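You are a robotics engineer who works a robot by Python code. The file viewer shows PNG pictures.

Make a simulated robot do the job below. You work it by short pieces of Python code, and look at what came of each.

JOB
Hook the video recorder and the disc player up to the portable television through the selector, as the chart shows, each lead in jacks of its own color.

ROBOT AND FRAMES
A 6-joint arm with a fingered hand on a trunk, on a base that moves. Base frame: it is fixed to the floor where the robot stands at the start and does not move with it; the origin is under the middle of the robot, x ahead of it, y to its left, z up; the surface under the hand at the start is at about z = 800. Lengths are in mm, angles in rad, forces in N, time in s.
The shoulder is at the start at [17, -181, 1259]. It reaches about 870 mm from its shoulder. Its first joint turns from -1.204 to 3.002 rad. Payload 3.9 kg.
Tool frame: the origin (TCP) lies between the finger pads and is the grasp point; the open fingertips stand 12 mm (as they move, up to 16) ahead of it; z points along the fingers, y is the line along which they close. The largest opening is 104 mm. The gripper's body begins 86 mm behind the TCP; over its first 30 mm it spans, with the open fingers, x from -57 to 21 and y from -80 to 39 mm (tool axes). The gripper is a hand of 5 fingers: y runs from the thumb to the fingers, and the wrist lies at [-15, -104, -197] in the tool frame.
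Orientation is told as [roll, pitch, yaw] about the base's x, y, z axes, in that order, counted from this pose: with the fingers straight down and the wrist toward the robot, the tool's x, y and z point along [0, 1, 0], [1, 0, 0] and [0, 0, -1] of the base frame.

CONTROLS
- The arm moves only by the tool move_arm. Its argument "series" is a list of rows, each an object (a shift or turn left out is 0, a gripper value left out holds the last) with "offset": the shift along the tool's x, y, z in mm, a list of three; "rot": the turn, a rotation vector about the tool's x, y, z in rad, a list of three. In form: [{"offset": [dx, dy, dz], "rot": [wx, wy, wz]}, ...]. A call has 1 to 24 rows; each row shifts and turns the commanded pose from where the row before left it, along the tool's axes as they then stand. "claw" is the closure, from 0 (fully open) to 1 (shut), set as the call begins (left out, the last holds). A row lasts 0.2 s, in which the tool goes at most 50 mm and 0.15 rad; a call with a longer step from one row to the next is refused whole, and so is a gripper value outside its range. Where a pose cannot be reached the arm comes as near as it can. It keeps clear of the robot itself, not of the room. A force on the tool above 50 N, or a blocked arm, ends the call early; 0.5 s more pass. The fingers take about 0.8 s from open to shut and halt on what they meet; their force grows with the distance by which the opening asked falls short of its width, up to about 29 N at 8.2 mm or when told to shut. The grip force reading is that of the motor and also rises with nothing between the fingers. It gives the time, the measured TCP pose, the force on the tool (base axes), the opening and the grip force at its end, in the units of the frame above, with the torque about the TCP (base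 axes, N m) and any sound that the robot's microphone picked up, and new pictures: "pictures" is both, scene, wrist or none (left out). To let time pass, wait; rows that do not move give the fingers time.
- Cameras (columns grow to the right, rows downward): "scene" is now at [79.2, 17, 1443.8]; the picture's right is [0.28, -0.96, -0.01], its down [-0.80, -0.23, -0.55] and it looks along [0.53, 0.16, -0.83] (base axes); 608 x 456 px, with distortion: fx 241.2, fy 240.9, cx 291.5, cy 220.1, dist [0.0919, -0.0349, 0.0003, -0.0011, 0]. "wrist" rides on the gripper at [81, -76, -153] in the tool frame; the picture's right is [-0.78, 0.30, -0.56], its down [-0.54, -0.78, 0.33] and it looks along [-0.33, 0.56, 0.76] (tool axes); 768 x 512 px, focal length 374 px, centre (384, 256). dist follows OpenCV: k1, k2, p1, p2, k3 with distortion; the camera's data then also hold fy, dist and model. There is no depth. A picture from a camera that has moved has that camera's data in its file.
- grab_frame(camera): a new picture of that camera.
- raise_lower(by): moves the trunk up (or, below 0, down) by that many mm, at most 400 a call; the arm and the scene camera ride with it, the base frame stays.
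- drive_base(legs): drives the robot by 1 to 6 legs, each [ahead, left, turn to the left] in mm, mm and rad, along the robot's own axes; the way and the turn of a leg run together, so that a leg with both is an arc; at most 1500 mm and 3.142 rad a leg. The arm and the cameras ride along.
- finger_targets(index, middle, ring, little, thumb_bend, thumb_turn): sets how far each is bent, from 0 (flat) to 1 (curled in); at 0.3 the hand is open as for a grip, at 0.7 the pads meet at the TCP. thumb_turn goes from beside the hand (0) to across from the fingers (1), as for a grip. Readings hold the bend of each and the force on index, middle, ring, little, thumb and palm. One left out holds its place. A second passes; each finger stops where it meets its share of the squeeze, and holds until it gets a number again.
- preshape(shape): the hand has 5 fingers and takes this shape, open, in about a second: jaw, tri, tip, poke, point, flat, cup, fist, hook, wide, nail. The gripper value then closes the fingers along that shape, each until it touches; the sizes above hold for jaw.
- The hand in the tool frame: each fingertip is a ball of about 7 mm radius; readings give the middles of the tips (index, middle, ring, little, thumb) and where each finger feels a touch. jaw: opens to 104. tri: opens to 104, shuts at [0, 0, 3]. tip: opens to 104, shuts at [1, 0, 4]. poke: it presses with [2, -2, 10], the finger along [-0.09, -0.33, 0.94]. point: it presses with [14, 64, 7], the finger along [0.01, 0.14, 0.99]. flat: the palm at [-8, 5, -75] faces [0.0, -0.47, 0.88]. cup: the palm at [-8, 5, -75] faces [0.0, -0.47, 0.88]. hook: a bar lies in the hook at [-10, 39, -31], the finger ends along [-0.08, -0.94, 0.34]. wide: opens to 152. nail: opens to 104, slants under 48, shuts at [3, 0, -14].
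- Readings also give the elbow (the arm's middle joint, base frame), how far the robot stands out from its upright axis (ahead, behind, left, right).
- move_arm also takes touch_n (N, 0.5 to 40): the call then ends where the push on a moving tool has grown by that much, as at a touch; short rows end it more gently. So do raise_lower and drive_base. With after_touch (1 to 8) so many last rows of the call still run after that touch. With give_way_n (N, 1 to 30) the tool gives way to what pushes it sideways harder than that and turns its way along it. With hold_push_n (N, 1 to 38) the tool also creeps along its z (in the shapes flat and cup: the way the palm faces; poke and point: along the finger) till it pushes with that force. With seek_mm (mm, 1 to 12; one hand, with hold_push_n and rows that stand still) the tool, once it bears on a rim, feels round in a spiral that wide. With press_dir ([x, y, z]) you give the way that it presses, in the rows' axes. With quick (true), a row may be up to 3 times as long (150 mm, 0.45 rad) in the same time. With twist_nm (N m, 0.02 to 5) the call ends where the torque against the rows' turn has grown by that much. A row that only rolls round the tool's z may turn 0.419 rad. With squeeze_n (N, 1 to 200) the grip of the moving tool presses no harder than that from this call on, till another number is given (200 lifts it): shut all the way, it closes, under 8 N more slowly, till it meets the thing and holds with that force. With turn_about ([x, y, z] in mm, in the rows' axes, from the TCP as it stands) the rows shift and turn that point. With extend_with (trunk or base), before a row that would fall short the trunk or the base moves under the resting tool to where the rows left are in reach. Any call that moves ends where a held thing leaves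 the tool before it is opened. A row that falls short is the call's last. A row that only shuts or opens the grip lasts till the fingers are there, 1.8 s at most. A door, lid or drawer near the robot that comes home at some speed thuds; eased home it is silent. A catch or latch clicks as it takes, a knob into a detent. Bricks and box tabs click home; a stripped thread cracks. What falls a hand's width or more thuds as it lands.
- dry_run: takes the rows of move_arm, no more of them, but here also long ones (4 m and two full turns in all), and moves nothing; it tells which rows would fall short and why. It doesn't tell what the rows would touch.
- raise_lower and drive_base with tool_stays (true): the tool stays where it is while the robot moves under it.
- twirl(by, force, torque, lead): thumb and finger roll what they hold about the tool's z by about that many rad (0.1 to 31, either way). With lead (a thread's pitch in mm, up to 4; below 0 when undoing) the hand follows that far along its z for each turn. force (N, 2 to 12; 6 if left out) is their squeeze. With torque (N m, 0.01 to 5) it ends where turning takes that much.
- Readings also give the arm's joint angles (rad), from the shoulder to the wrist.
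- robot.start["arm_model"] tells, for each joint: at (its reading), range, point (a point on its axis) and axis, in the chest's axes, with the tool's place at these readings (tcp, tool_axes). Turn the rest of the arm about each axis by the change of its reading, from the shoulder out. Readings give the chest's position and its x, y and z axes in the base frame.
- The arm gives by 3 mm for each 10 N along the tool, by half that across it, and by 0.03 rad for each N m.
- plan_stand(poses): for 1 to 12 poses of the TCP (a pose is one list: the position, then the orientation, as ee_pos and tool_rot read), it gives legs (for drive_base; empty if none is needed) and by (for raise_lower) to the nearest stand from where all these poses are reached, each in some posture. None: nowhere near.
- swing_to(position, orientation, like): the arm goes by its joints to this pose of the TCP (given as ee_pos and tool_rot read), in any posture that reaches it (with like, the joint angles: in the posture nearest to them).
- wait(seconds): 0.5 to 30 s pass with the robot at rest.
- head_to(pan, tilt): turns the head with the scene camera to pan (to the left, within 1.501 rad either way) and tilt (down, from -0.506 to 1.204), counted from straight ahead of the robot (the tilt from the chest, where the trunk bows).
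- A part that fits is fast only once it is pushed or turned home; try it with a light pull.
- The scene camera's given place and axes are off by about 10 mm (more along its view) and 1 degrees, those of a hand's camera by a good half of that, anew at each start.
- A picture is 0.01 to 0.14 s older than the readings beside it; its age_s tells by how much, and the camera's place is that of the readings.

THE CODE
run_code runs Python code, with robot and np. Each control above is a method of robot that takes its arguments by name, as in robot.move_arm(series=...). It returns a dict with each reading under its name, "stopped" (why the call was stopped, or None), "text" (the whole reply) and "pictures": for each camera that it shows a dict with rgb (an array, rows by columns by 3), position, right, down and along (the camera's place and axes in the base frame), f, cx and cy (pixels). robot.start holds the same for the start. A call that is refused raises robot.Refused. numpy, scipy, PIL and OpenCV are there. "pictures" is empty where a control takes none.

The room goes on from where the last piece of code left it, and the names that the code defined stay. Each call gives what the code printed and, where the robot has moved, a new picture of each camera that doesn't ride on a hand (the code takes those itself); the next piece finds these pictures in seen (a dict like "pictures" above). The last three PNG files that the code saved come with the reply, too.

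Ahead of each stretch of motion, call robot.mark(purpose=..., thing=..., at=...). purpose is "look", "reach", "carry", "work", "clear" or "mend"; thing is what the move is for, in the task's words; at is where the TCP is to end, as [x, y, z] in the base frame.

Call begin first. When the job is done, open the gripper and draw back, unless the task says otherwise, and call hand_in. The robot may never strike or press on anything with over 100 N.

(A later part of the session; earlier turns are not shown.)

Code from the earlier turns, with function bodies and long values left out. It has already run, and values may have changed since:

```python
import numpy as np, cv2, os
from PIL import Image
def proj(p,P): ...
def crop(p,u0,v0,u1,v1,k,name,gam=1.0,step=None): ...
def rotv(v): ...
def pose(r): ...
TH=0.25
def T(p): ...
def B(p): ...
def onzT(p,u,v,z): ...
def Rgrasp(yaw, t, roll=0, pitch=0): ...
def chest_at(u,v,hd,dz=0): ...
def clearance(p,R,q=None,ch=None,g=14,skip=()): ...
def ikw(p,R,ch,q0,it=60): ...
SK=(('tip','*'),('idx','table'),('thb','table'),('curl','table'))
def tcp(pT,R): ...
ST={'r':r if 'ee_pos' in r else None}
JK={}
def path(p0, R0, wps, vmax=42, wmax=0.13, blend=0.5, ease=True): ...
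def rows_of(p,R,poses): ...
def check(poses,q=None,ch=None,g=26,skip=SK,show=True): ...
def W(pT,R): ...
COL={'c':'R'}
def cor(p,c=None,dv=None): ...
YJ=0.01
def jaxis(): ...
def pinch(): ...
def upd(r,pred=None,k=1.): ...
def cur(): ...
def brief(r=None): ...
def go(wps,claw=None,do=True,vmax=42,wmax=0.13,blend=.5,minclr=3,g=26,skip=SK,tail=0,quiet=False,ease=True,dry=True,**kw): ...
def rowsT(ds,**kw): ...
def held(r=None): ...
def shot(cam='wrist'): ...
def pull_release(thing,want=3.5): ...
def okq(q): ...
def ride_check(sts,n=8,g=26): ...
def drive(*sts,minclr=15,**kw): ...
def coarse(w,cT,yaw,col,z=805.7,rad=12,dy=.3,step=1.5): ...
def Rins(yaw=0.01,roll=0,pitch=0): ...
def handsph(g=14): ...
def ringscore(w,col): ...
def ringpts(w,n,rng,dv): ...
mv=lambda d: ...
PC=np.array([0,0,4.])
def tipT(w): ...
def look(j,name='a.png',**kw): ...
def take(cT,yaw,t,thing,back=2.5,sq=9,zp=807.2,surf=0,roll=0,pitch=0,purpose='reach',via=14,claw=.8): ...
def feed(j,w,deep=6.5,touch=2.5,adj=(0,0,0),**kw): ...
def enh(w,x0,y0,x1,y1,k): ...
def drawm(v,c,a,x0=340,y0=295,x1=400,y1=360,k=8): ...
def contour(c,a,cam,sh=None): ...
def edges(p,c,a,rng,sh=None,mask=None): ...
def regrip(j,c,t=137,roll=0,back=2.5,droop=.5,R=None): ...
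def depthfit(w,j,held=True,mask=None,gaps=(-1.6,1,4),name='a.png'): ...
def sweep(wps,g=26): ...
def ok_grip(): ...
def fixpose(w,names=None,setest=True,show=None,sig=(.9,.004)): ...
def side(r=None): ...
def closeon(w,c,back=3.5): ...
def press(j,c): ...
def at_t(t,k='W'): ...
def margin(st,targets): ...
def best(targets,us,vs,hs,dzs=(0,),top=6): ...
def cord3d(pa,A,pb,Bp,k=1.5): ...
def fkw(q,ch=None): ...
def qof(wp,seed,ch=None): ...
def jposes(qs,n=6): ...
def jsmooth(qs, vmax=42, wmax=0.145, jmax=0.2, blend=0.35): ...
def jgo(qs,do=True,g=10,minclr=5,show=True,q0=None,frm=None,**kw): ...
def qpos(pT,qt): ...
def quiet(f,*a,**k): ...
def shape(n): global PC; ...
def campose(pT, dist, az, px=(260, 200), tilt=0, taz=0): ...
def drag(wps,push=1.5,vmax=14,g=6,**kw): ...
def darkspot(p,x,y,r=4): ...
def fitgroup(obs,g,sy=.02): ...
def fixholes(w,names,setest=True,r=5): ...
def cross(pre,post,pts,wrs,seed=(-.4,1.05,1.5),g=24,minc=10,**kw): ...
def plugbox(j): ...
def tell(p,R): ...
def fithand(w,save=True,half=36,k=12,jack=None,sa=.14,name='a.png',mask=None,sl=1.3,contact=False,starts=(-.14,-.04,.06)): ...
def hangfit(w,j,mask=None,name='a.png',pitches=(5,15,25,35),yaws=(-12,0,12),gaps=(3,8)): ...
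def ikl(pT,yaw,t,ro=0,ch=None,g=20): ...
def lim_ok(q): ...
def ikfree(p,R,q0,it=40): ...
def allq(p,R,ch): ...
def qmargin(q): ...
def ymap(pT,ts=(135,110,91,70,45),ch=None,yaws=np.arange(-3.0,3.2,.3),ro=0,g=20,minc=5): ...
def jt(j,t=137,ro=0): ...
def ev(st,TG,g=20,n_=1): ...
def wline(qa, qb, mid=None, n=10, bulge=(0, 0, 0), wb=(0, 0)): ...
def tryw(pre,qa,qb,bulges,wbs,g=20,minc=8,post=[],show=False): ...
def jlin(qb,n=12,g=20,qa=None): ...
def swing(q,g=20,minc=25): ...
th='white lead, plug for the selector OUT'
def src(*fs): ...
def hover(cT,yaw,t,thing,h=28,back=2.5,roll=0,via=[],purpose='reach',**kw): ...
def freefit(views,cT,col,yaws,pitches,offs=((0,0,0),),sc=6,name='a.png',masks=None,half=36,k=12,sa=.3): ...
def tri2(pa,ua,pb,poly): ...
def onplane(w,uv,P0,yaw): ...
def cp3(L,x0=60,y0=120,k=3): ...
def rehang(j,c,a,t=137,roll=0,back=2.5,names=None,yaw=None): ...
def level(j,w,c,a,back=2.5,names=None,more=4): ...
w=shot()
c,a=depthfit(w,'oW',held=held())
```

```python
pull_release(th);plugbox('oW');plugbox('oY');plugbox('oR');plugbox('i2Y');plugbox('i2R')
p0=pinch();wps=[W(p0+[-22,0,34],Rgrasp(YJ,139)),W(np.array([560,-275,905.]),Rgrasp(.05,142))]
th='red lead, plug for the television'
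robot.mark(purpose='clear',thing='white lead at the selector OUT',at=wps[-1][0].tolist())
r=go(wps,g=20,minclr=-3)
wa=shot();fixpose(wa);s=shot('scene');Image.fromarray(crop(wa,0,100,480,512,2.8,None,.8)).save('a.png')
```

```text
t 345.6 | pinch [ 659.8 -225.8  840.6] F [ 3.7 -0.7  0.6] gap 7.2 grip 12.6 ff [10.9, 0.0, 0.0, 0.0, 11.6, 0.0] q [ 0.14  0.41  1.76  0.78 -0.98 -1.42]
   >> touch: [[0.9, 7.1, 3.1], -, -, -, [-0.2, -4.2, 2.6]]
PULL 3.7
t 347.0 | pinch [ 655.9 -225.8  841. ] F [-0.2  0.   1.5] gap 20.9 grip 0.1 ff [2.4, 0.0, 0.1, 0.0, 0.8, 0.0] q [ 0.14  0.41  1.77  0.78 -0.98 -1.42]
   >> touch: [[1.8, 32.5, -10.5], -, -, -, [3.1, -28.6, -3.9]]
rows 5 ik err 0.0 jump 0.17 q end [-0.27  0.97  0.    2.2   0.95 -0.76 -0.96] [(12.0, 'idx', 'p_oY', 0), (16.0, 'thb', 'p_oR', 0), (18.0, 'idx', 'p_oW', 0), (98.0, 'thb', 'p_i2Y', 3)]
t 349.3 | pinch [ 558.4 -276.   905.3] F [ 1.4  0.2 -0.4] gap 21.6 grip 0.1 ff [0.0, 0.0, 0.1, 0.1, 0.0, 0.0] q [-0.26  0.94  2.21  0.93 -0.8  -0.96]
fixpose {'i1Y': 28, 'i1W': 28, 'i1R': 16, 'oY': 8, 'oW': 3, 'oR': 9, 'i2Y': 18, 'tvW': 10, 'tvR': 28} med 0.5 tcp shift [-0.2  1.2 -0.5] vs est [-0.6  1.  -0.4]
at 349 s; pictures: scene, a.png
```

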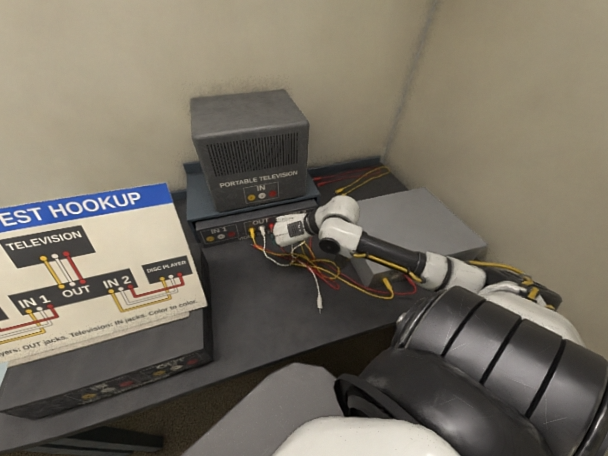

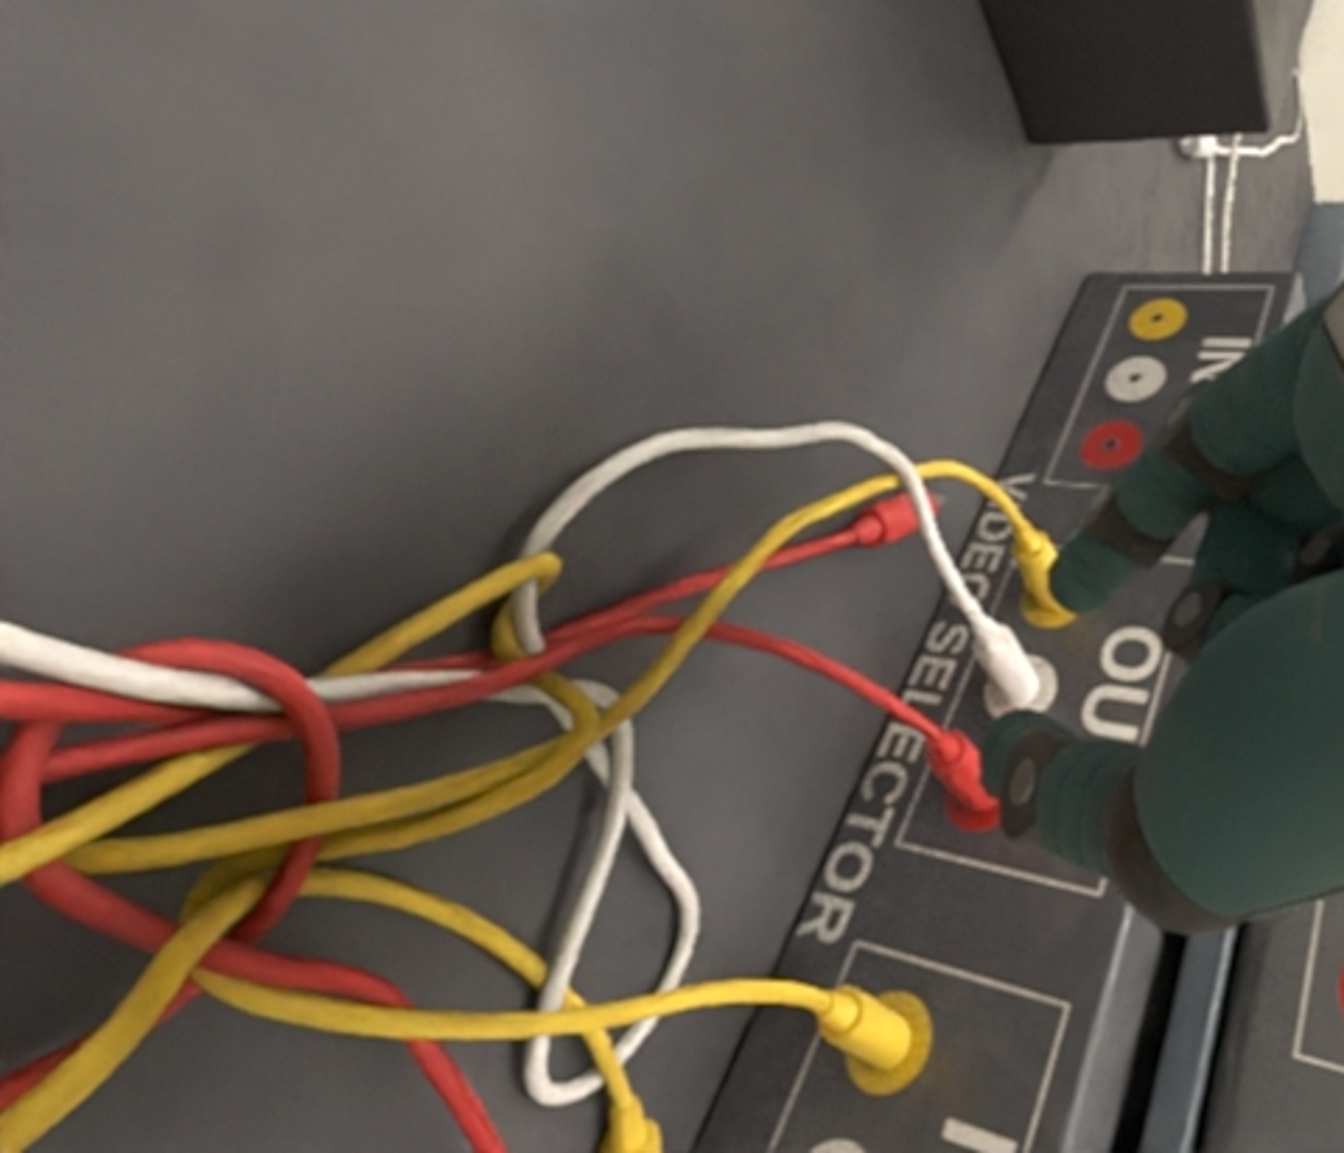

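```python
Image.fromarray(crop(s,265,225,425,325,8,None,.8)).save('a.png')
Image.fromarray(wa['rgb']).save('b.png')
```

```text
at 349 s; pictures: a.png, b.png
```

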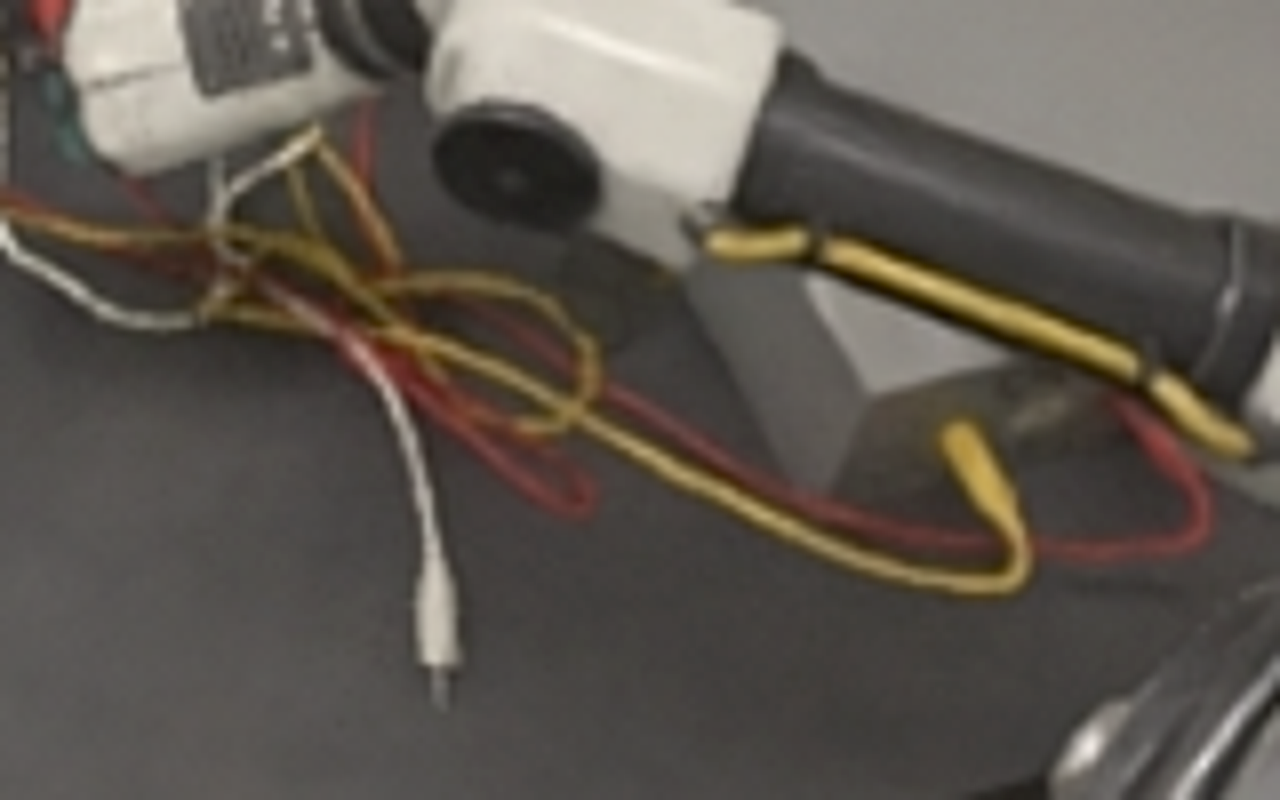

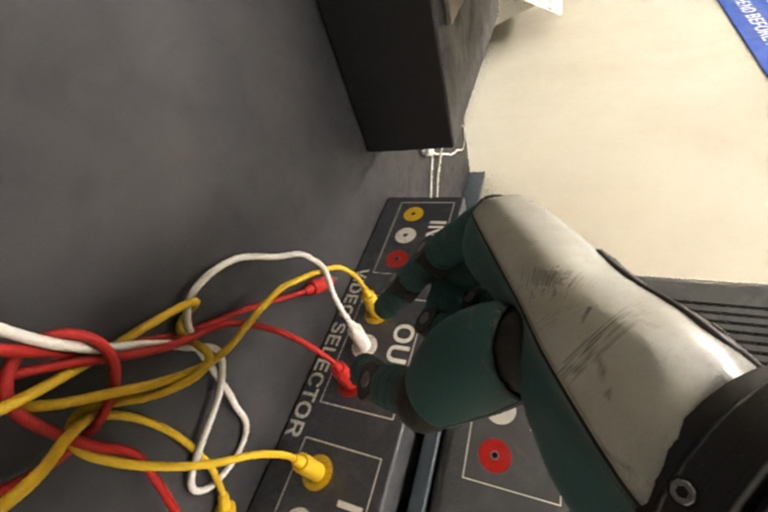

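```python
th='yellow lead, plug for the television'
def cps(L,x0,y0,k): return [(x0+(x+.5)/k-.5,y0+(y+.5)/k-.5) for x,y in L]
SY=cps([(380,290),(420,281),(470,280),(520,292),(560,315),(590,355),(592,395),(560,425)],265,225,8)
for z in (820,845): print(z,[onzT(s,*uv,z)[:2].round(0).tolist() for uv in SY])
Rg=Rgrasp(.45,150,0);hv=W(np.array([478,-385,885.]),Rg)
go([hv],g=20,do=False)
print(check([W(np.array([485,-392,830.]),Rg)],g=20))
```

```text
820 [[512.0, -355.0], [512.0, -371.0], [507.0, -390.0], [497.0, -407.0], [483.0, -418.0], [463.0, -422.0], [447.0, -416.0], [439.0, -399.0]]
845 [[497.0, -348.0], [497.0, -364.0], [492.0, -382.0], [482.0, -398.0], [468.0, -409.0], [450.0, -412.0], [434.0, -406.0], [426.0, -390.0]]
rows 5 ik err 120.8 jump 1.88 q end [-0.61  1.74  0.    1.87  2.46 -0.55 -2.37] [(56.0, 'thb', 'disc', 4), (112.0, 'idx', 'p_oR', 0), (112.0, 'thb', 'p_i2Y', 0), (113.0, 'cam', 'p_dY', 3)]
would fall short: row 2, 3, 4, 5 (row 2: the arm can't take that pose from this posture; short by 27.0 mm and 0.087 rad; no clear posture reaches the last pose from here; it does with the base -71.0 mm ahead and 71.0 to the left; it does with the tool turned by [-0.332, 0.401, 0.0] rad about the base axes; with extend_with the robot looks for a place from which the rows are in reach)
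rows 1 ik err 40.8 jump 1.93 q end [-0.81  1.78  0.    1.72  2.86 -0.56 -2.79] [(18.0, 'cam', 'disc', 0), (58.0, 'cam', 'p_dY', 0), (71.0, 'cam', 'p_dR', 0)]
(np.float64(40.75223319330287), 18.0, array([-0.813,  1.778,  0.   ,  1.723,  2.862, -0.558, -2.793]))
at 349 s; pictures: scene
```

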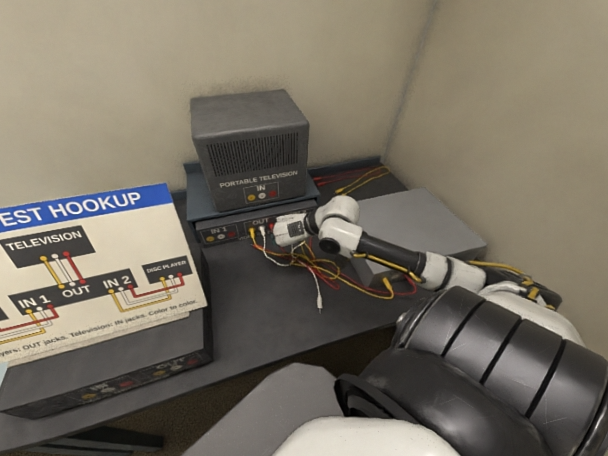

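```python
TG={'ycage':([490,-402,835],.6,152,0),'yup':([430,-390,1030],.4,150,0),'lay':([380,-170,815],.2,140,0),'grasp':([540,-170,808],.1,138,0),'grasp-':([540,-170,808],-.4,138,0),'tvY':jt('tvY',135),'tvR':jt('tvR',135),'rcage':([470,-375,835],.6,152,0),'wcage':([450,-340,825],-.1,145,0),'wpull':([400,-125,850],.7,140,0),'wlay':([320,-160,815],.6,140,0)}
def ev1(st,TG,g=20,sg=-1):
    ch=chest_at(*st);o=[];mm=9
    for n,(pT,yaw,t,ro) in TG.items():
        R=Rgrasp(yaw,t,ro);p=tcp(np.array(pT,float),R);qs=[q for q in allq(p,R,ch) if qmargin(q)>0 and q[5]*sg>0 and q[1]<1.45]
        if not qs: o.append(n+' none');mm=-1;continue
        q=max(qs,key=qmargin);c=clearance(p,R,q,ch,g,SK)[0];o.append('%s m%.2f J6 %.1f c%d'%(n,qmargin(q),q[5],c[0]));mm=min(mm,qmargin(q))
    print(st,round(mm,2),'; '.join(o))
for st in [(0,0,.1),(-30,-11,0),(-40,-40,.2),(-60,-60,.3),(-20,20,.2),(-80,-100,.4),(30,20,.1)]: ev1(st,TG)
```

```text
(0, 0, 0.1) -1 ycage m0.16 J6 -1.8 c17; yup none; lay m0.30 J6 -1.0 c56; grasp m0.37 J6 -1.2 c47; grasp- m0.07 J6 -1.0 c47; tvY m0.58 J6 -1.3 c11; tvR m0.70 J6 -1.3 c10; rcage m0.24 J6 -1.8 c27; wcage m0.62 J6 -0.6 c71; wpull m0.45 J6 -1.5 c50; wlay m0.30 J6 -1.1 c61
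(-30, -11, 0) -1 ycage m0.15 J6 -1.9 c17; yup m0.28 J6 -1.7 c163; lay m0.28 J6 -1.3 c56; grasp m0.24 J6 -1.3 c47; grasp- none; tvY m0.46 J6 -1.3 c11; tvR m0.61 J6 -1.3 c10; rcage m0.11 J6 -1.9 c27; wcage m0.70 J6 -1.1 c71; wpull m0.21 J6 -1.8 c50; wlay m0.41 J6 -1.5 c61
(-40, -40, 0.2) -1 ycage m0.24 J6 -1.8 c17; yup none; lay m0.34 J6 -1.0 c56; grasp m0.38 J6 -1.1 c47; grasp- m0.09 J6 -0.9 c47; tvY m0.62 J6 -1.2 c11; tvR m0.76 J6 -1.2 c10; rcage m0.33 J6 -1.7 c27; wcage m0.61 J6 -0.6 c71; wpull m0.46 J6 -1.5 c50; wlay m0.32 J6 -1.1 c61
(-60, -60, 0.3) -1 ycage m0.33 J6 -1.7 c17; yup none; lay m0.34 J6 -0.9 c56; grasp m0.45 J6 -1.0 c47; grasp- m0.16 J6 -0.9 c47; tvY m0.70 J6 -1.2 c11; tvR m0.82 J6 -1.2 c10; rcage m0.45 J6 -1.6 c27; wcage m0.59 J6 -0.4 c71; wpull m0.50 J6 -1.4 c50; wlay m0.31 J6 -1.0 c61
(-20, 20, 0.2) -1 ycage m0.18 J6 -1.8 c17; yup none; lay m0.33 J6 -0.7 c56; grasp m0.55 J6 -1.0 c47; grasp- m0.26 J6 -0.9 c47; tvY m0.75 J6 -1.2 c11; tvR m0.76 J6 -1.2 c10; rcage m0.29 J6 -1.7 c27; wcage m0.61 J6 -0.4 c71; wpull m0.48 J6 -1.3 c50; wlay m0.34 J6 -0.8 c61
(-80, -100, 0.4) -1 ycage m0.48 J6 -1.5 c17; yup none; lay m0.35 J6 -0.9 c56; grasp m0.46 J6 -1.0 c47; grasp- m0.18 J6 -0.8 c47; tvY m0.74 J6 -1.1 c11; tvR m0.88 J6 -1.1 c10; rcage m0.61 J6 -1.4 c27; wcage m0.56 J6 -0.3 c71; wpull m0.50 J6 -1.3 c50; wlay m0.31 J6 -1.0 c61
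(30, 20, 0.1) -1 ycage m0.19 J6 -1.8 c17; yup none; lay m0.25 J6 -0.8 c56; grasp m0.43 J6 -1.1 c47; grasp- m0.12 J6 -1.0 c47; tvY m0.63 J6 -1.3 c11; tvR m0.72 J6 -1.3 c10; rcage m0.30 J6 -1.7 c27; wcage m0.60 J6 -0.4 c71; wpull m0.37 J6 -1.4 c50; wlay m0.26 J6 -0.9 c61
at 349 s; pictures: none, as the robot has not moved
```

```python
S2=(-45,-35,.15)
TG.update(yup=([400,-370,1000],.3,140,0),yup2=([380,-330,1030],.2,135,0),yup3=([360,-380,970],.3,145,0));ev1(S2,TG)
p0,R0=cur();x,y,h0=ST['r']['robot x, y, heading'];Q=rotv([0,0,S2[2]+TH-h0]);pa=B([S2[0],S2[1],0])+Q@(p0-[x,y,0]);print('after the drive',tell(pa,Q@R0));ride_check([S2])
```

```text
(-45, -35, 0.15) -1 ycage m0.18 J6 -1.8 c17; yup none; lay m0.38 J6 -1.1 c56; grasp m0.34 J6 -1.2 c47; grasp- m0.07 J6 -0.9 c47; tvY m0.57 J6 -1.3 c11; tvR m0.72 J6 -1.3 c10; rcage m0.24 J6 -1.8 c27; wcage m0.66 J6 -0.8 c71; wpull m0.40 J6 -1.6 c50; wlay m0.36 J6 -1.3 c61; yup2 none; yup3 none
after the drive [ 434.  -288.   905.    -0.2    0.    -1. ]
ride (98.0, 'tip', 'table')
at 349 s; pictures: none, as the robot has not moved
```

```python
ev(S2,{'a':([400,-370,1000],.3,140,0),'b':([400,-300,1000],.2,135,0),'c':([420,-260,980],.3,140,0),'d':([350,-330,930],.3,145,0),'e':([440,-340,1020],0,135,0),'f':([330,-400,900],.3,145,0),'g':([490,-402,835],.3,150,0)})
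```

```text
stand (-45, -35, 0.15)
  a      none
  b      none
  c      [-0.29, 1.65, 2.16, 2.16, -0.49, -1.84] m0.35 [(174.0, 'curl', 'chart')] | [-0.58, 1.66, 1.9, -0.44, 0.5, 0.56] m0.58 [(171.0, 'hub', 'disc')] | [-0.14, 1.19, 1.79, -1.18, 0.94, 1.08] m0.73 [(164.0, 'hub', 'disc')]
  d      none
  e      none
  f      none
  g      [0.35, 0.82, 1.24, 1.56, -1.49, -2.14] m0.52 [(21.0, 'thb', 'disc')] | [0.42, 0.79, 0.75, -1.6, 1.52, 0.57] m0.49 [(21.0, 'thb', 'disc')]
at 349 s; pictures: none, as the robot has not moved
```

```python
def trace(st,wl,g=10,sg=-1):
    ch=chest_at(*st);P_=[W(np.array(p,float),Rgrasp(y,t)) for p,y,t in wl]
    qs=[q for q in allq(*P_[0],ch) if qmargin(q)>0 and q[5]*sg>0]
    if not qs: return 'start none'
    q=max(qs,key=qmargin);m=9;j6=9;cm=(999,);jm=0
    for p,R in path(*P_[0],P_[1:],vmax=20,wmax=.1,ease=False):
        q1,e=ikw(p,R,ch,q);jm=max(jm,np.abs(q1-q).max());q=q1
        if e>1: return 'fails at %s'%tell(p,R)[:3]
        m=min(m,qmargin(q));j6=min(j6,abs(q[5]));cm=min(cm,clearance(p,R,q,ch,g,SK)[0])
    return 'm%.2f J6 %.2f jump %.2f %s'%(m,j6,jm,cm)
for st in [(-45,-35,.15),(-33,-11,-.05),(-80,-10,.05),(-80,-10,.05,80),(-60,30,.1),(-60,30,.1,80)]:
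    print(st)
    for end in [([335,-400,880],.3,152),([340,-340,890],.2,150),([350,-300,880],0,145),([410,-380,980],.3,152)]:
        print('   ',end,trace(st,[([490,-402,835],.4,152),end]))
```

```text
(-45, -35, 0.15)
    ([335, -400, 880], 0.3, 152) fails at [ 352. -400.  875.]
    ([340, -340, 890], 0.2, 150) fails at [ 357. -347.  884.]
    ([350, -300, 880], 0, 145) fails at [ 366. -311.  875.]
    ([410, -380, 980], 0.3, 152) fails at [ 410. -380.  980.]
(-33, -11, -0.05)
    ([335, -400, 880], 0.3, 152) m0.22 J6 1.28 jump 0.20 (23.0, 'thb', 'disc')
    ([340, -340, 890], 0.2, 150) m0.23 J6 1.05 jump 0.25 (30.0, 'thb', 'disc')
    ([350, -300, 880], 0, 145) m0.26 J6 0.88 jump 0.29 (34.0, 'thb', 'disc')
    ([410, -380, 980], 0.3, 152) m0.20 J6 1.65 jump 0.19 (31.0, 'thb', 'disc')
(-80, -10, 0.05)
    ([335, -400, 880], 0.3, 152) start none
    ([340, -340, 890], 0.2, 150) start none
    ([350, -300, 880], 0, 145) start none
    ([410, -380, 980], 0.3, 152) start none
(-80, -10, 0.05, 80)
    ([335, -400, 880], 0.3, 152) start none
    ([340, -340, 890], 0.2, 150) start none
    ([350, -300, 880], 0, 145) start none
    ([410, -380, 980], 0.3, 152) start none
(-60, 30, 0.1)
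    ([335, -400, 880], 0.3, 152) start none
    ([340, -340, 890], 0.2, 150) start none
    ([350, -300, 880], 0, 145) start none
    ([410, -380, 980], 0.3, 152) start none
(-60, 30, 0.1, 80)
    ([335, -400, 880], 0.3, 152) start none
    ([340, -340, 890], 0.2, 150) start none
    ([350, -300, 880], 0, 145) start none
    ([410, -380, 980], 0.3, 152) start none
at 349 s; pictures: none, as the robot has not moved
```

```python
for k in ('yup','yup2','yup3','grasp-'): TG.pop(k)
TG['grasp']=([520,-200,808],0,138,0);TG['grasp2']=([520,-200,808],.7,138,0)
for st in [(-10,-10,0),(-25,-10,0),(-10,15,0),(-20,10,.03),(0,30,.0)]:
    ev1(st,TG)
    for end in [([335,-400,880],.3,152),([350,-330,890],.2,150)]: print('     ',trace(st,[([490,-402,835],.4,152),end]))
```

```text
(-10, -10, 0) 0.1 ycage m0.10 J6 -1.9 c17; lay m0.31 J6 -1.3 c56; grasp m0.27 J6 -1.2 c47; tvY m0.45 J6 -1.3 c11; tvR m0.60 J6 -1.3 c10; rcage m0.12 J6 -1.9 c27; wcage m0.68 J6 -1.0 c71; wpull m0.23 J6 -1.8 c50; wlay m0.36 J6 -1.5 c61; grasp2 m0.28 J6 -1.7 c47
      m0.28 J6 0.83 jump 0.39 (23.0, 'thb', 'disc')
      m0.30 J6 0.55 jump 0.36 (31.0, 'thb', 'disc')
(-25, -10, 0) 0.11 ycage m0.13 J6 -1.9 c17; lay m0.29 J6 -1.3 c56; grasp m0.27 J6 -1.2 c47; tvY m0.46 J6 -1.3 c11; tvR m0.61 J6 -1.3 c10; rcage m0.11 J6 -1.9 c27; wcage m0.71 J6 -1.1 c71; wpull m0.22 J6 -1.8 c50; wlay m0.40 J6 -1.5 c61; grasp2 m0.29 J6 -1.7 c47
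      m0.26 J6 1.00 jump 0.20 (23.0, 'thb', 'disc')
      m0.28 J6 0.79 jump 0.23 (31.0, 'thb', 'disc')
(-10, 15, 0) 0.1 ycage m0.12 J6 -1.9 c17; lay m0.39 J6 -1.2 c56; grasp m0.34 J6 -1.2 c47; tvY m0.50 J6 -1.3 c11; tvR m0.65 J6 -1.3 c10; rcage m0.10 J6 -1.9 c27; wcage m0.73 J6 -1.0 c71; wpull m0.27 J6 -1.7 c50; wlay m0.39 J6 -1.4 c61; grasp2 m0.27 J6 -1.7 c47
      m0.25 J6 0.92 jump 0.35 (23.0, 'thb', 'disc')
      m0.19 J6 0.56 jump 0.61 (31.0, 'thb', 'disc')
(-20, 10, 0.03) 0.12 ycage m0.14 J6 -1.9 c17; lay m0.40 J6 -1.2 c56; grasp m0.36 J6 -1.2 c47; tvY m0.53 J6 -1.3 c11; tvR m0.68 J6 -1.3 c10; rcage m0.12 J6 -1.9 c27; wcage m0.74 J6 -1.0 c71; wpull m0.30 J6 -1.7 c50; wlay m0.39 J6 -1.4 c61; grasp2 m0.29 J6 -1.7 c47
      m0.08 J6 0.85 jump 0.57 (23.0, 'thb', 'disc')
      fails at [ 350. -330.  890.]
(0, 30, 0.0) 0.1 ycage m0.12 J6 -1.9 c17; lay m0.38 J6 -1.1 c56; grasp m0.39 J6 -1.2 c47; tvY m0.53 J6 -1.4 c11; tvR m0.65 J6 -1.4 c10; rcage m0.10 J6 -1.9 c27; wcage m0.74 J6 -0.9 c71; wpull m0.31 J6 -1.7 c50; wlay m0.38 J6 -1.3 c61; grasp2 m0.27 J6 -1.7 c47
      fails at [ 335. -400.  880.]
      fails at [ 350. -330.  890.]
at 349 s; pictures: none, as the robot has not moved
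```

```python
S2=(-22,-8,-.01)
Rg=Rgrasp(.4,152,0);hv=W(np.array([484,-396,892.]),Rg)
robot.mark(purpose='reach',thing=th+', slack loop',at=hv[0].tolist())
r=drive(S2);w1=shot();fixpose(w1,names=['i1Y','i1W','i1R','i2W','tvY','tvW','tvR'])
r=go([hv],g=20)
w=shot();s=shot('scene')
Image.fromarray(crop(w,0,100,480,512,2.5,None,.8)).save('a.png');Image.fromarray(crop(w1,0,0,480,412,2.5,None,.8)).save('b.png')
```

```text
ride (98.0, 'tip', 'table')
t 351.4 | pinch [ 410.6 -333.7  905.8] F [-0.5  0.4  0.3] gap 21.6 grip 0.1 ff [0.0, 0.0, 0.1, 0.1, 0.0, 0.0] q [-0.26  0.95  2.22  0.92 -0.79 -0.95]
   base [-23. -11.] -0.011
fixpose {'i1Y': 28, 'i1W': 28, 'i1R': 28} med 0.5 tcp shift [ 0.5 -0.1  0.8] vs est [ 0.5 -0.1  0.8]
rows 8 ik err 0.0 jump 0.22 q end [ 0.62  0.65  0.    1.2   1.37 -1.83 -2.14] [(53.0, 'thb', 'disc', 7), (124.0, 'cam', 'p_dY', 5), (133.0, 'cam', 'p_dR', 7), (146.0, 'palm', 'table', 4)]
t 354.3 | pinch [ 483.3 -396.2  890.5] F [0.3 0.2 0.2] gap 21.6 grip 0.1 ff [0.0, 0.0, 0.0, 0.1, 0.0, 0.0] q [ 0.61  0.65  1.24  1.38 -1.83 -2.11]
at 354 s; pictures: scene, a.png, b.png
```

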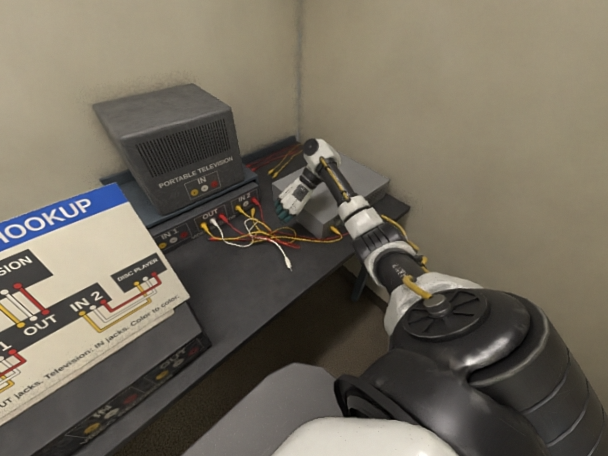

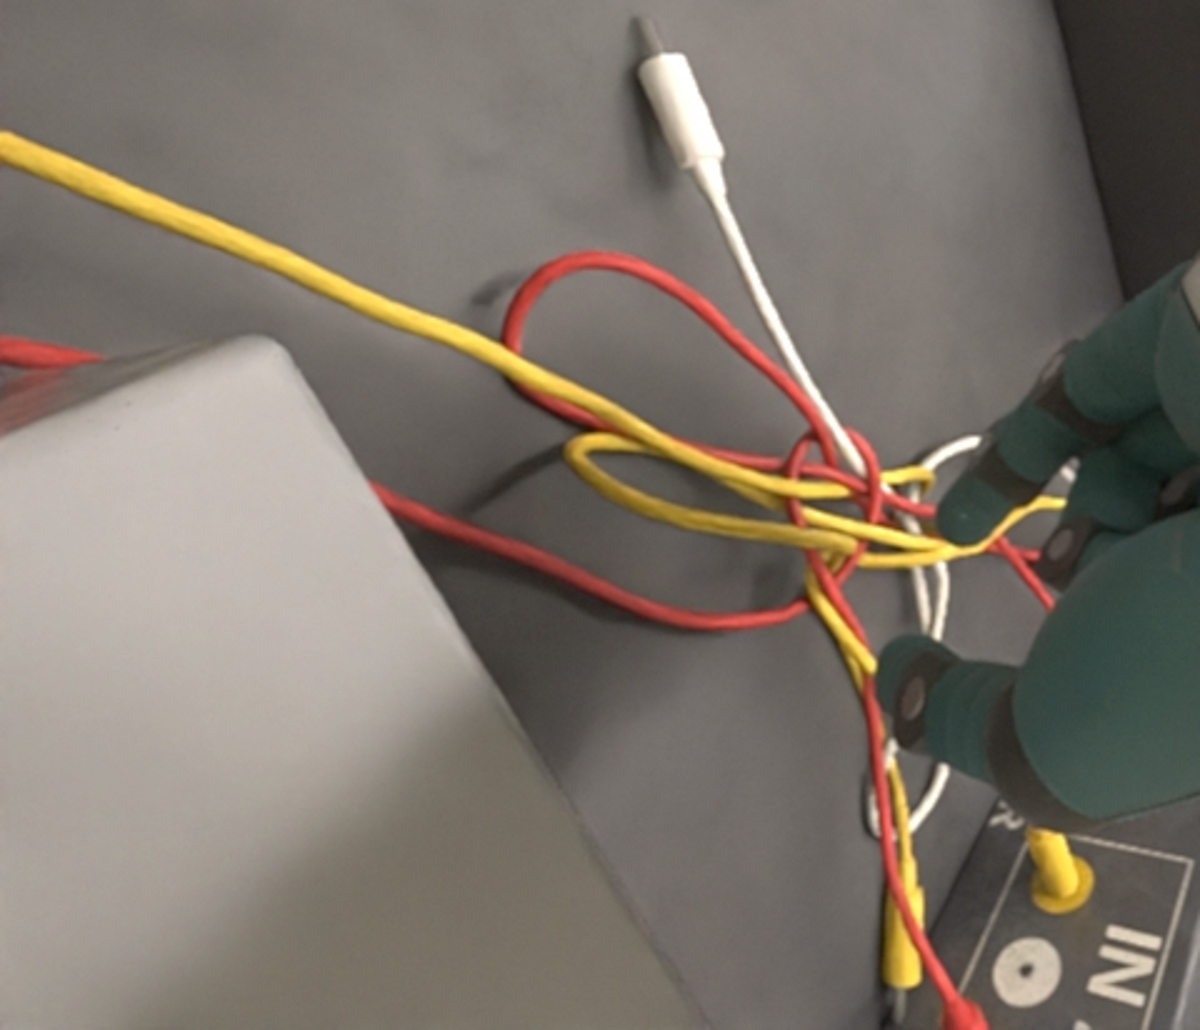

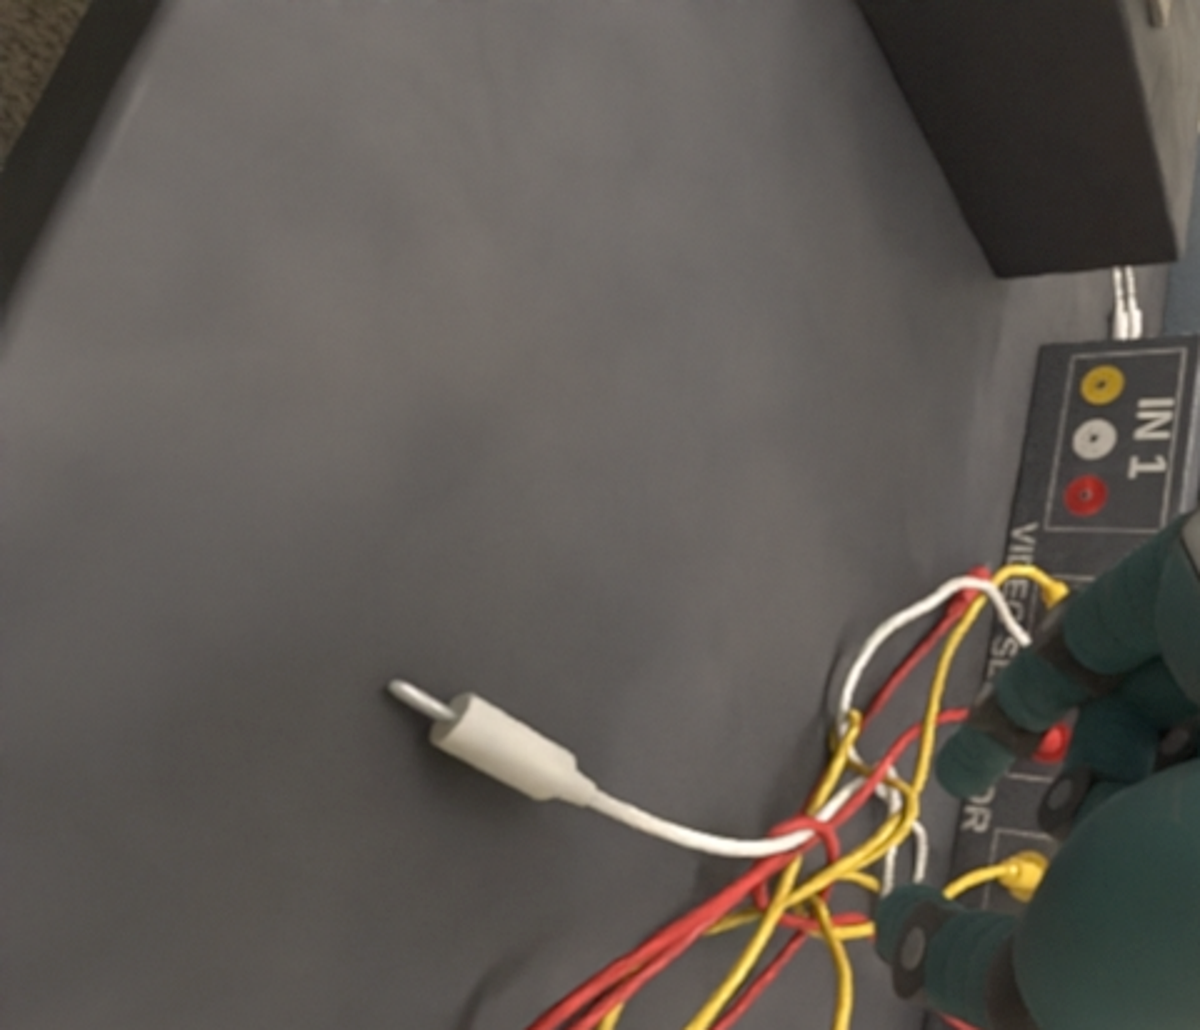

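```python
YS=cps([(850,548),(800,535),(740,525),(680,515),(630,497),(590,470),(572,450)],0,100,2.5)
def overz(w,L,s,box,k=16,zs=(802,815,830,845),name='a.png'):
    im=np.ascontiguousarray(crop(s,*box,k,None,.8));cols=[(0,255,255),(0,255,0),(255,0,255),(60,60,255),(255,255,255)]
    for uv in L:
        print(np.round(uv),[onzT(w,*uv,z)[:2].round(0).tolist() for z in zs])
        for z,col in zip(zs,cols):
            x,y=proj(cor(s),B(onzT(w,*uv,z)))[0];cv2.circle(im,(int((x-box[0]+.5)*k),int((y-box[1]+.5)*k)),4,col,-1)
    for j in JK:
        x,y=proj(cor(s),B(JK[j]))[0];cv2.drawMarker(im,(int((x-box[0]+.5)*k),int((y-box[1]+.5)*k)),(0,255,255))
    Image.fromarray(im).save(name)
overz(w,YS,s,(230,195,320,270),k=14)
```

```text
[340. 319.] [[531.0, -324.0], [521.0, -337.0], [509.0, -353.0], [497.0, -368.0]]
[320. 314.] [[513.0, -342.0], [504.0, -354.0], [493.0, -368.0], [483.0, -382.0]]
[296. 310.] [[495.0, -362.0], [487.0, -373.0], [478.0, -385.0], [469.0, -398.0]]
[272. 306.] [[480.0, -379.0], [473.0, -388.0], [465.0, -400.0], [458.0, -411.0]]
[252. 298.] [[467.0, -390.0], [461.0, -399.0], [454.0, -409.0], [447.0, -420.0]]
[236. 288.] [[455.0, -397.0], [450.0, -405.0], [444.0, -415.0], [438.0, -425.0]]
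[228. 280.] [[448.0, -398.0], [444.0, -407.0], [438.0, -416.0], [433.0, -426.0]]
at 354 s; pictures: a.png
```

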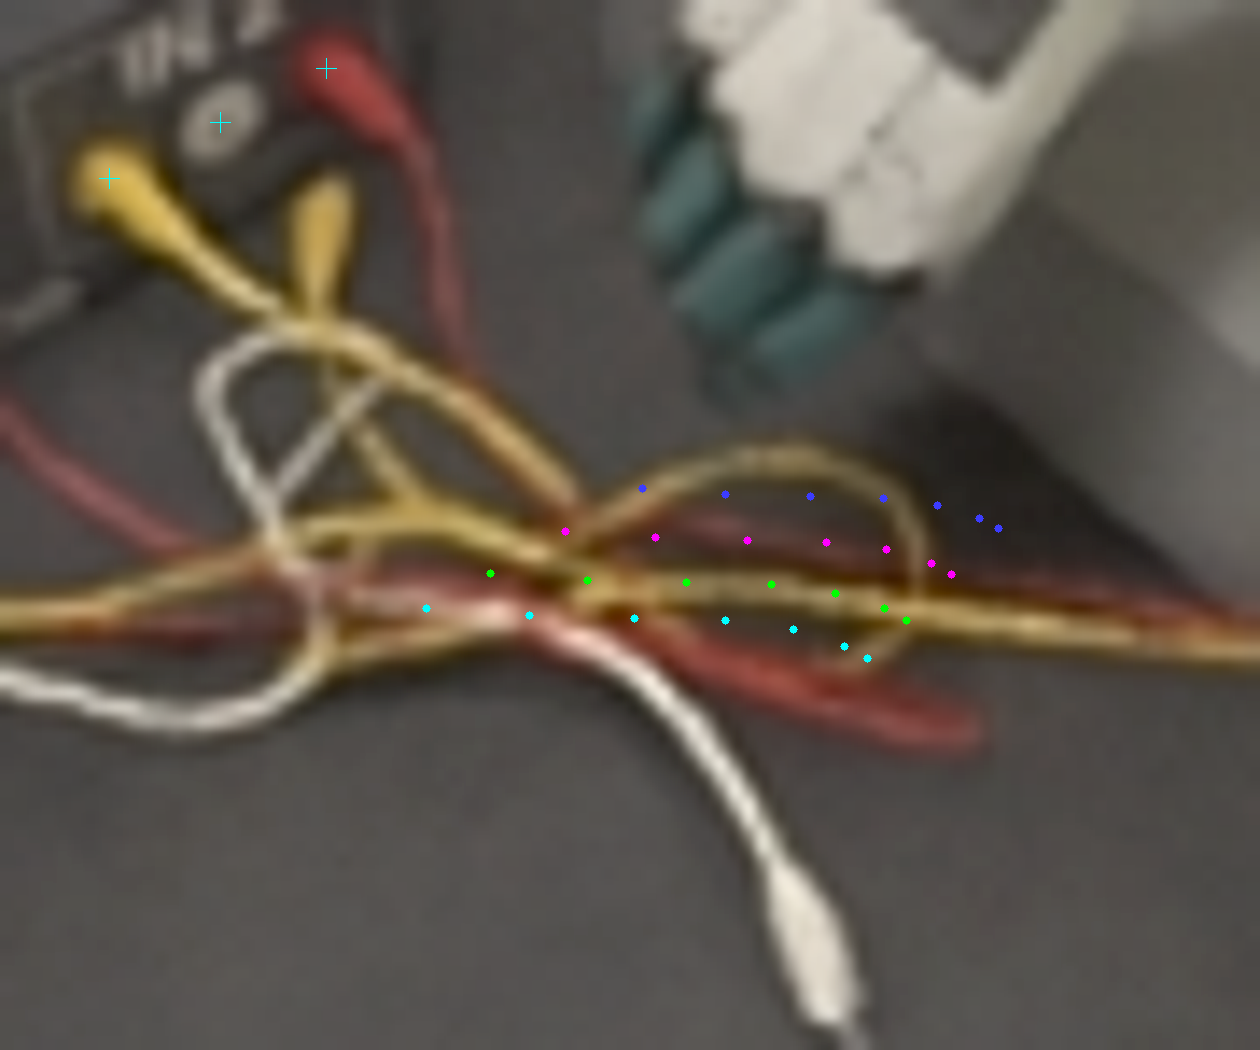

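```python
Rg=Rgrasp(.55,150,0);gp=np.array([484,-381,846.])
r=go([W(gp+[0,0,22],Rg),W(gp,Rg)],claw=.8,g=20,vmax=14,tail=1)
w=shot();im=np.ascontiguousarray(crop(w,280,240,460,420,5,None,.8));x,y=proj(cor(w),pose(w['r'])[0]+pose(w['r'])[1]@PC)[0];cv2.drawMarker(im,(int((x-280+.5)*5),int((y-240+.5)*5)),(0,255,255));Image.fromarray(im).save('a.png')
```

```text
rows 6 ik err 0.0 jump 0.08 q end [ 0.67  0.56  0.    1.02  1.26 -1.87 -2.41] [(33.0, 'cam', 'disc', 5), (74.0, 'cam', 'p_dY', 5), (85.0, 'cam', 'p_dR', 5)]
t 355.9 | pinch [ 485.2 -381.2  847.5] F [ 0.3 -0.2 -0.1] gap 21.6 grip 0.0 ff [0.0, 0.1, 0.0, 0.0, 0.0, 0.0] q [ 0.66  0.56  1.04  1.27 -1.87 -2.39]
at 356 s; pictures: scene, a.png
```

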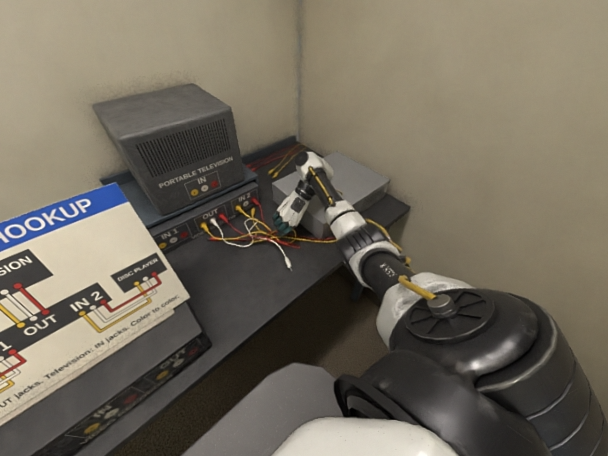

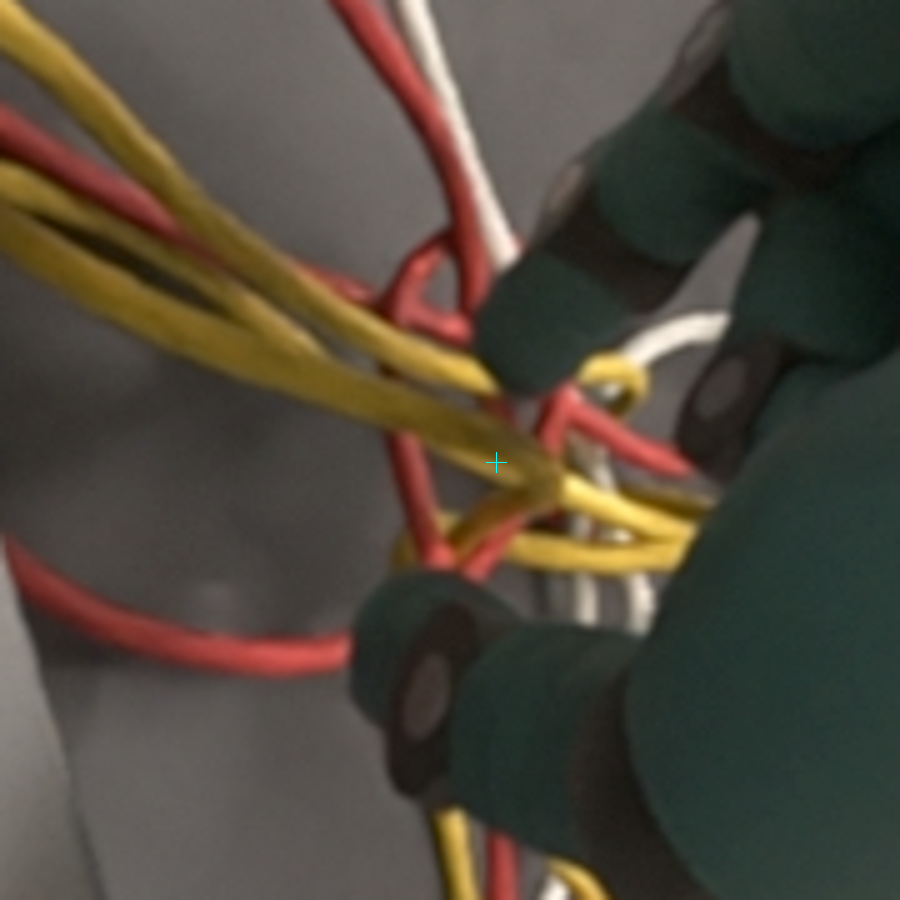

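```python
ST['est']=pose(ST['r'])
r=rowsT([[0,0,-3.5],[0,0,0],[0,0,0]],claw=1.0,squeeze_n=12)
w=shot();Image.fromarray(crop(w,280,240,460,420,5,None,.8)).save('a.png')
wps=[W(np.array([462,-392,868.]),Rgrasp(.48,150)),W(np.array([350,-392,900.]),Rgrasp(.3,150))]
go(wps,g=4,do=False,vmax=12)
```

```text
t 357.0 | pinch [ 485.7 -380.9  844.2] F [-0.2  0.6 -0.3] gap 0.2 grip 7.7 ff [0.1, 0.0, 0.1, 0.0, 0.0, 0.0] q [ 0.66  0.56  1.03  1.26 -1.87 -2.4 ]
rows 15 ik err 0.0 jump 0.12 q end [-0.25  1.42  0.    1.83  2.16 -1.03 -2.12] [(35.0, 'cam', 'disc', 0), (76.0, 'cam', 'p_dY', 0), (86.0, 'cam', 'p_dR', 0), (138.0, 'palm', 'table', 9)]
every row is in reach
at 357 s; pictures: scene, a.png
```

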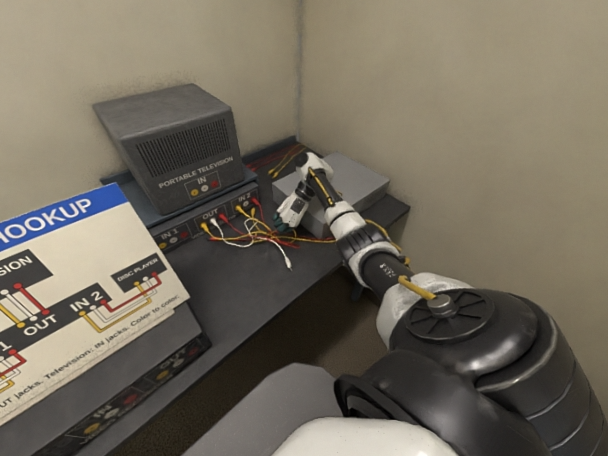

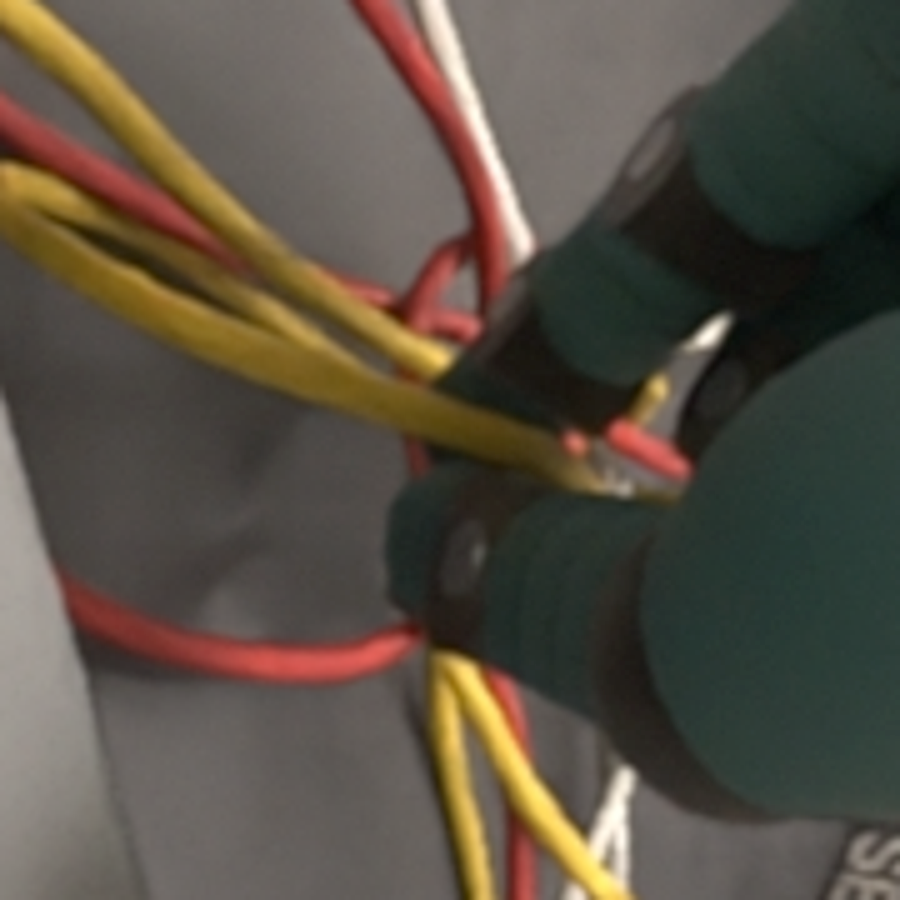

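```python
wps=[W(np.array([476,-386,886.]),Rgrasp(.5,149)),W(np.array([350,-392,905.]),Rgrasp(.3,150))]
robot.mark(purpose='work',thing=th+', draw its end out of the tangle',at=wps[-1][0].tolist())
r=go(wps,g=4,vmax=12,touch_n=4.5,ease=False)
w=shot();s=shot('scene');Image.fromarray(crop(w,100,150,520,512,2.8,None,.8)).save('a.png');Image.fromarray(crop(s,190,180,350,290,8,None,.8)).save('b.png')
```

```text
rows 14 ik err 0.0 jump 0.16 q end [-0.27  1.45  0.    1.84  2.2  -1.01 -2.14] [(41.0, 'cam', 'disc', 0), (83.0, 'cam', 'p_dY', 0), (93.0, 'cam', 'p_dR', 0), (148.0, 'palm', 'table', 9)]
t 364.2 | pinch [ 357.  -389.4  901.6] F [ 3.   0.8 -0.4] gap 0.2 grip 12.0 ff [0.0, 0.0, 0.1, 0.1, 0.0, 0.0] q [-0.2   1.37  1.84  2.1  -1.07 -2.08]
   >> stopped in row 14: the force on the tool changed by as much as was asked; the commanded pose now lies on the row's line, as far along as the tool got
   miss [ 6.9  2.5 -3.5]
at 364 s; pictures: scene, a.png, b.png
```

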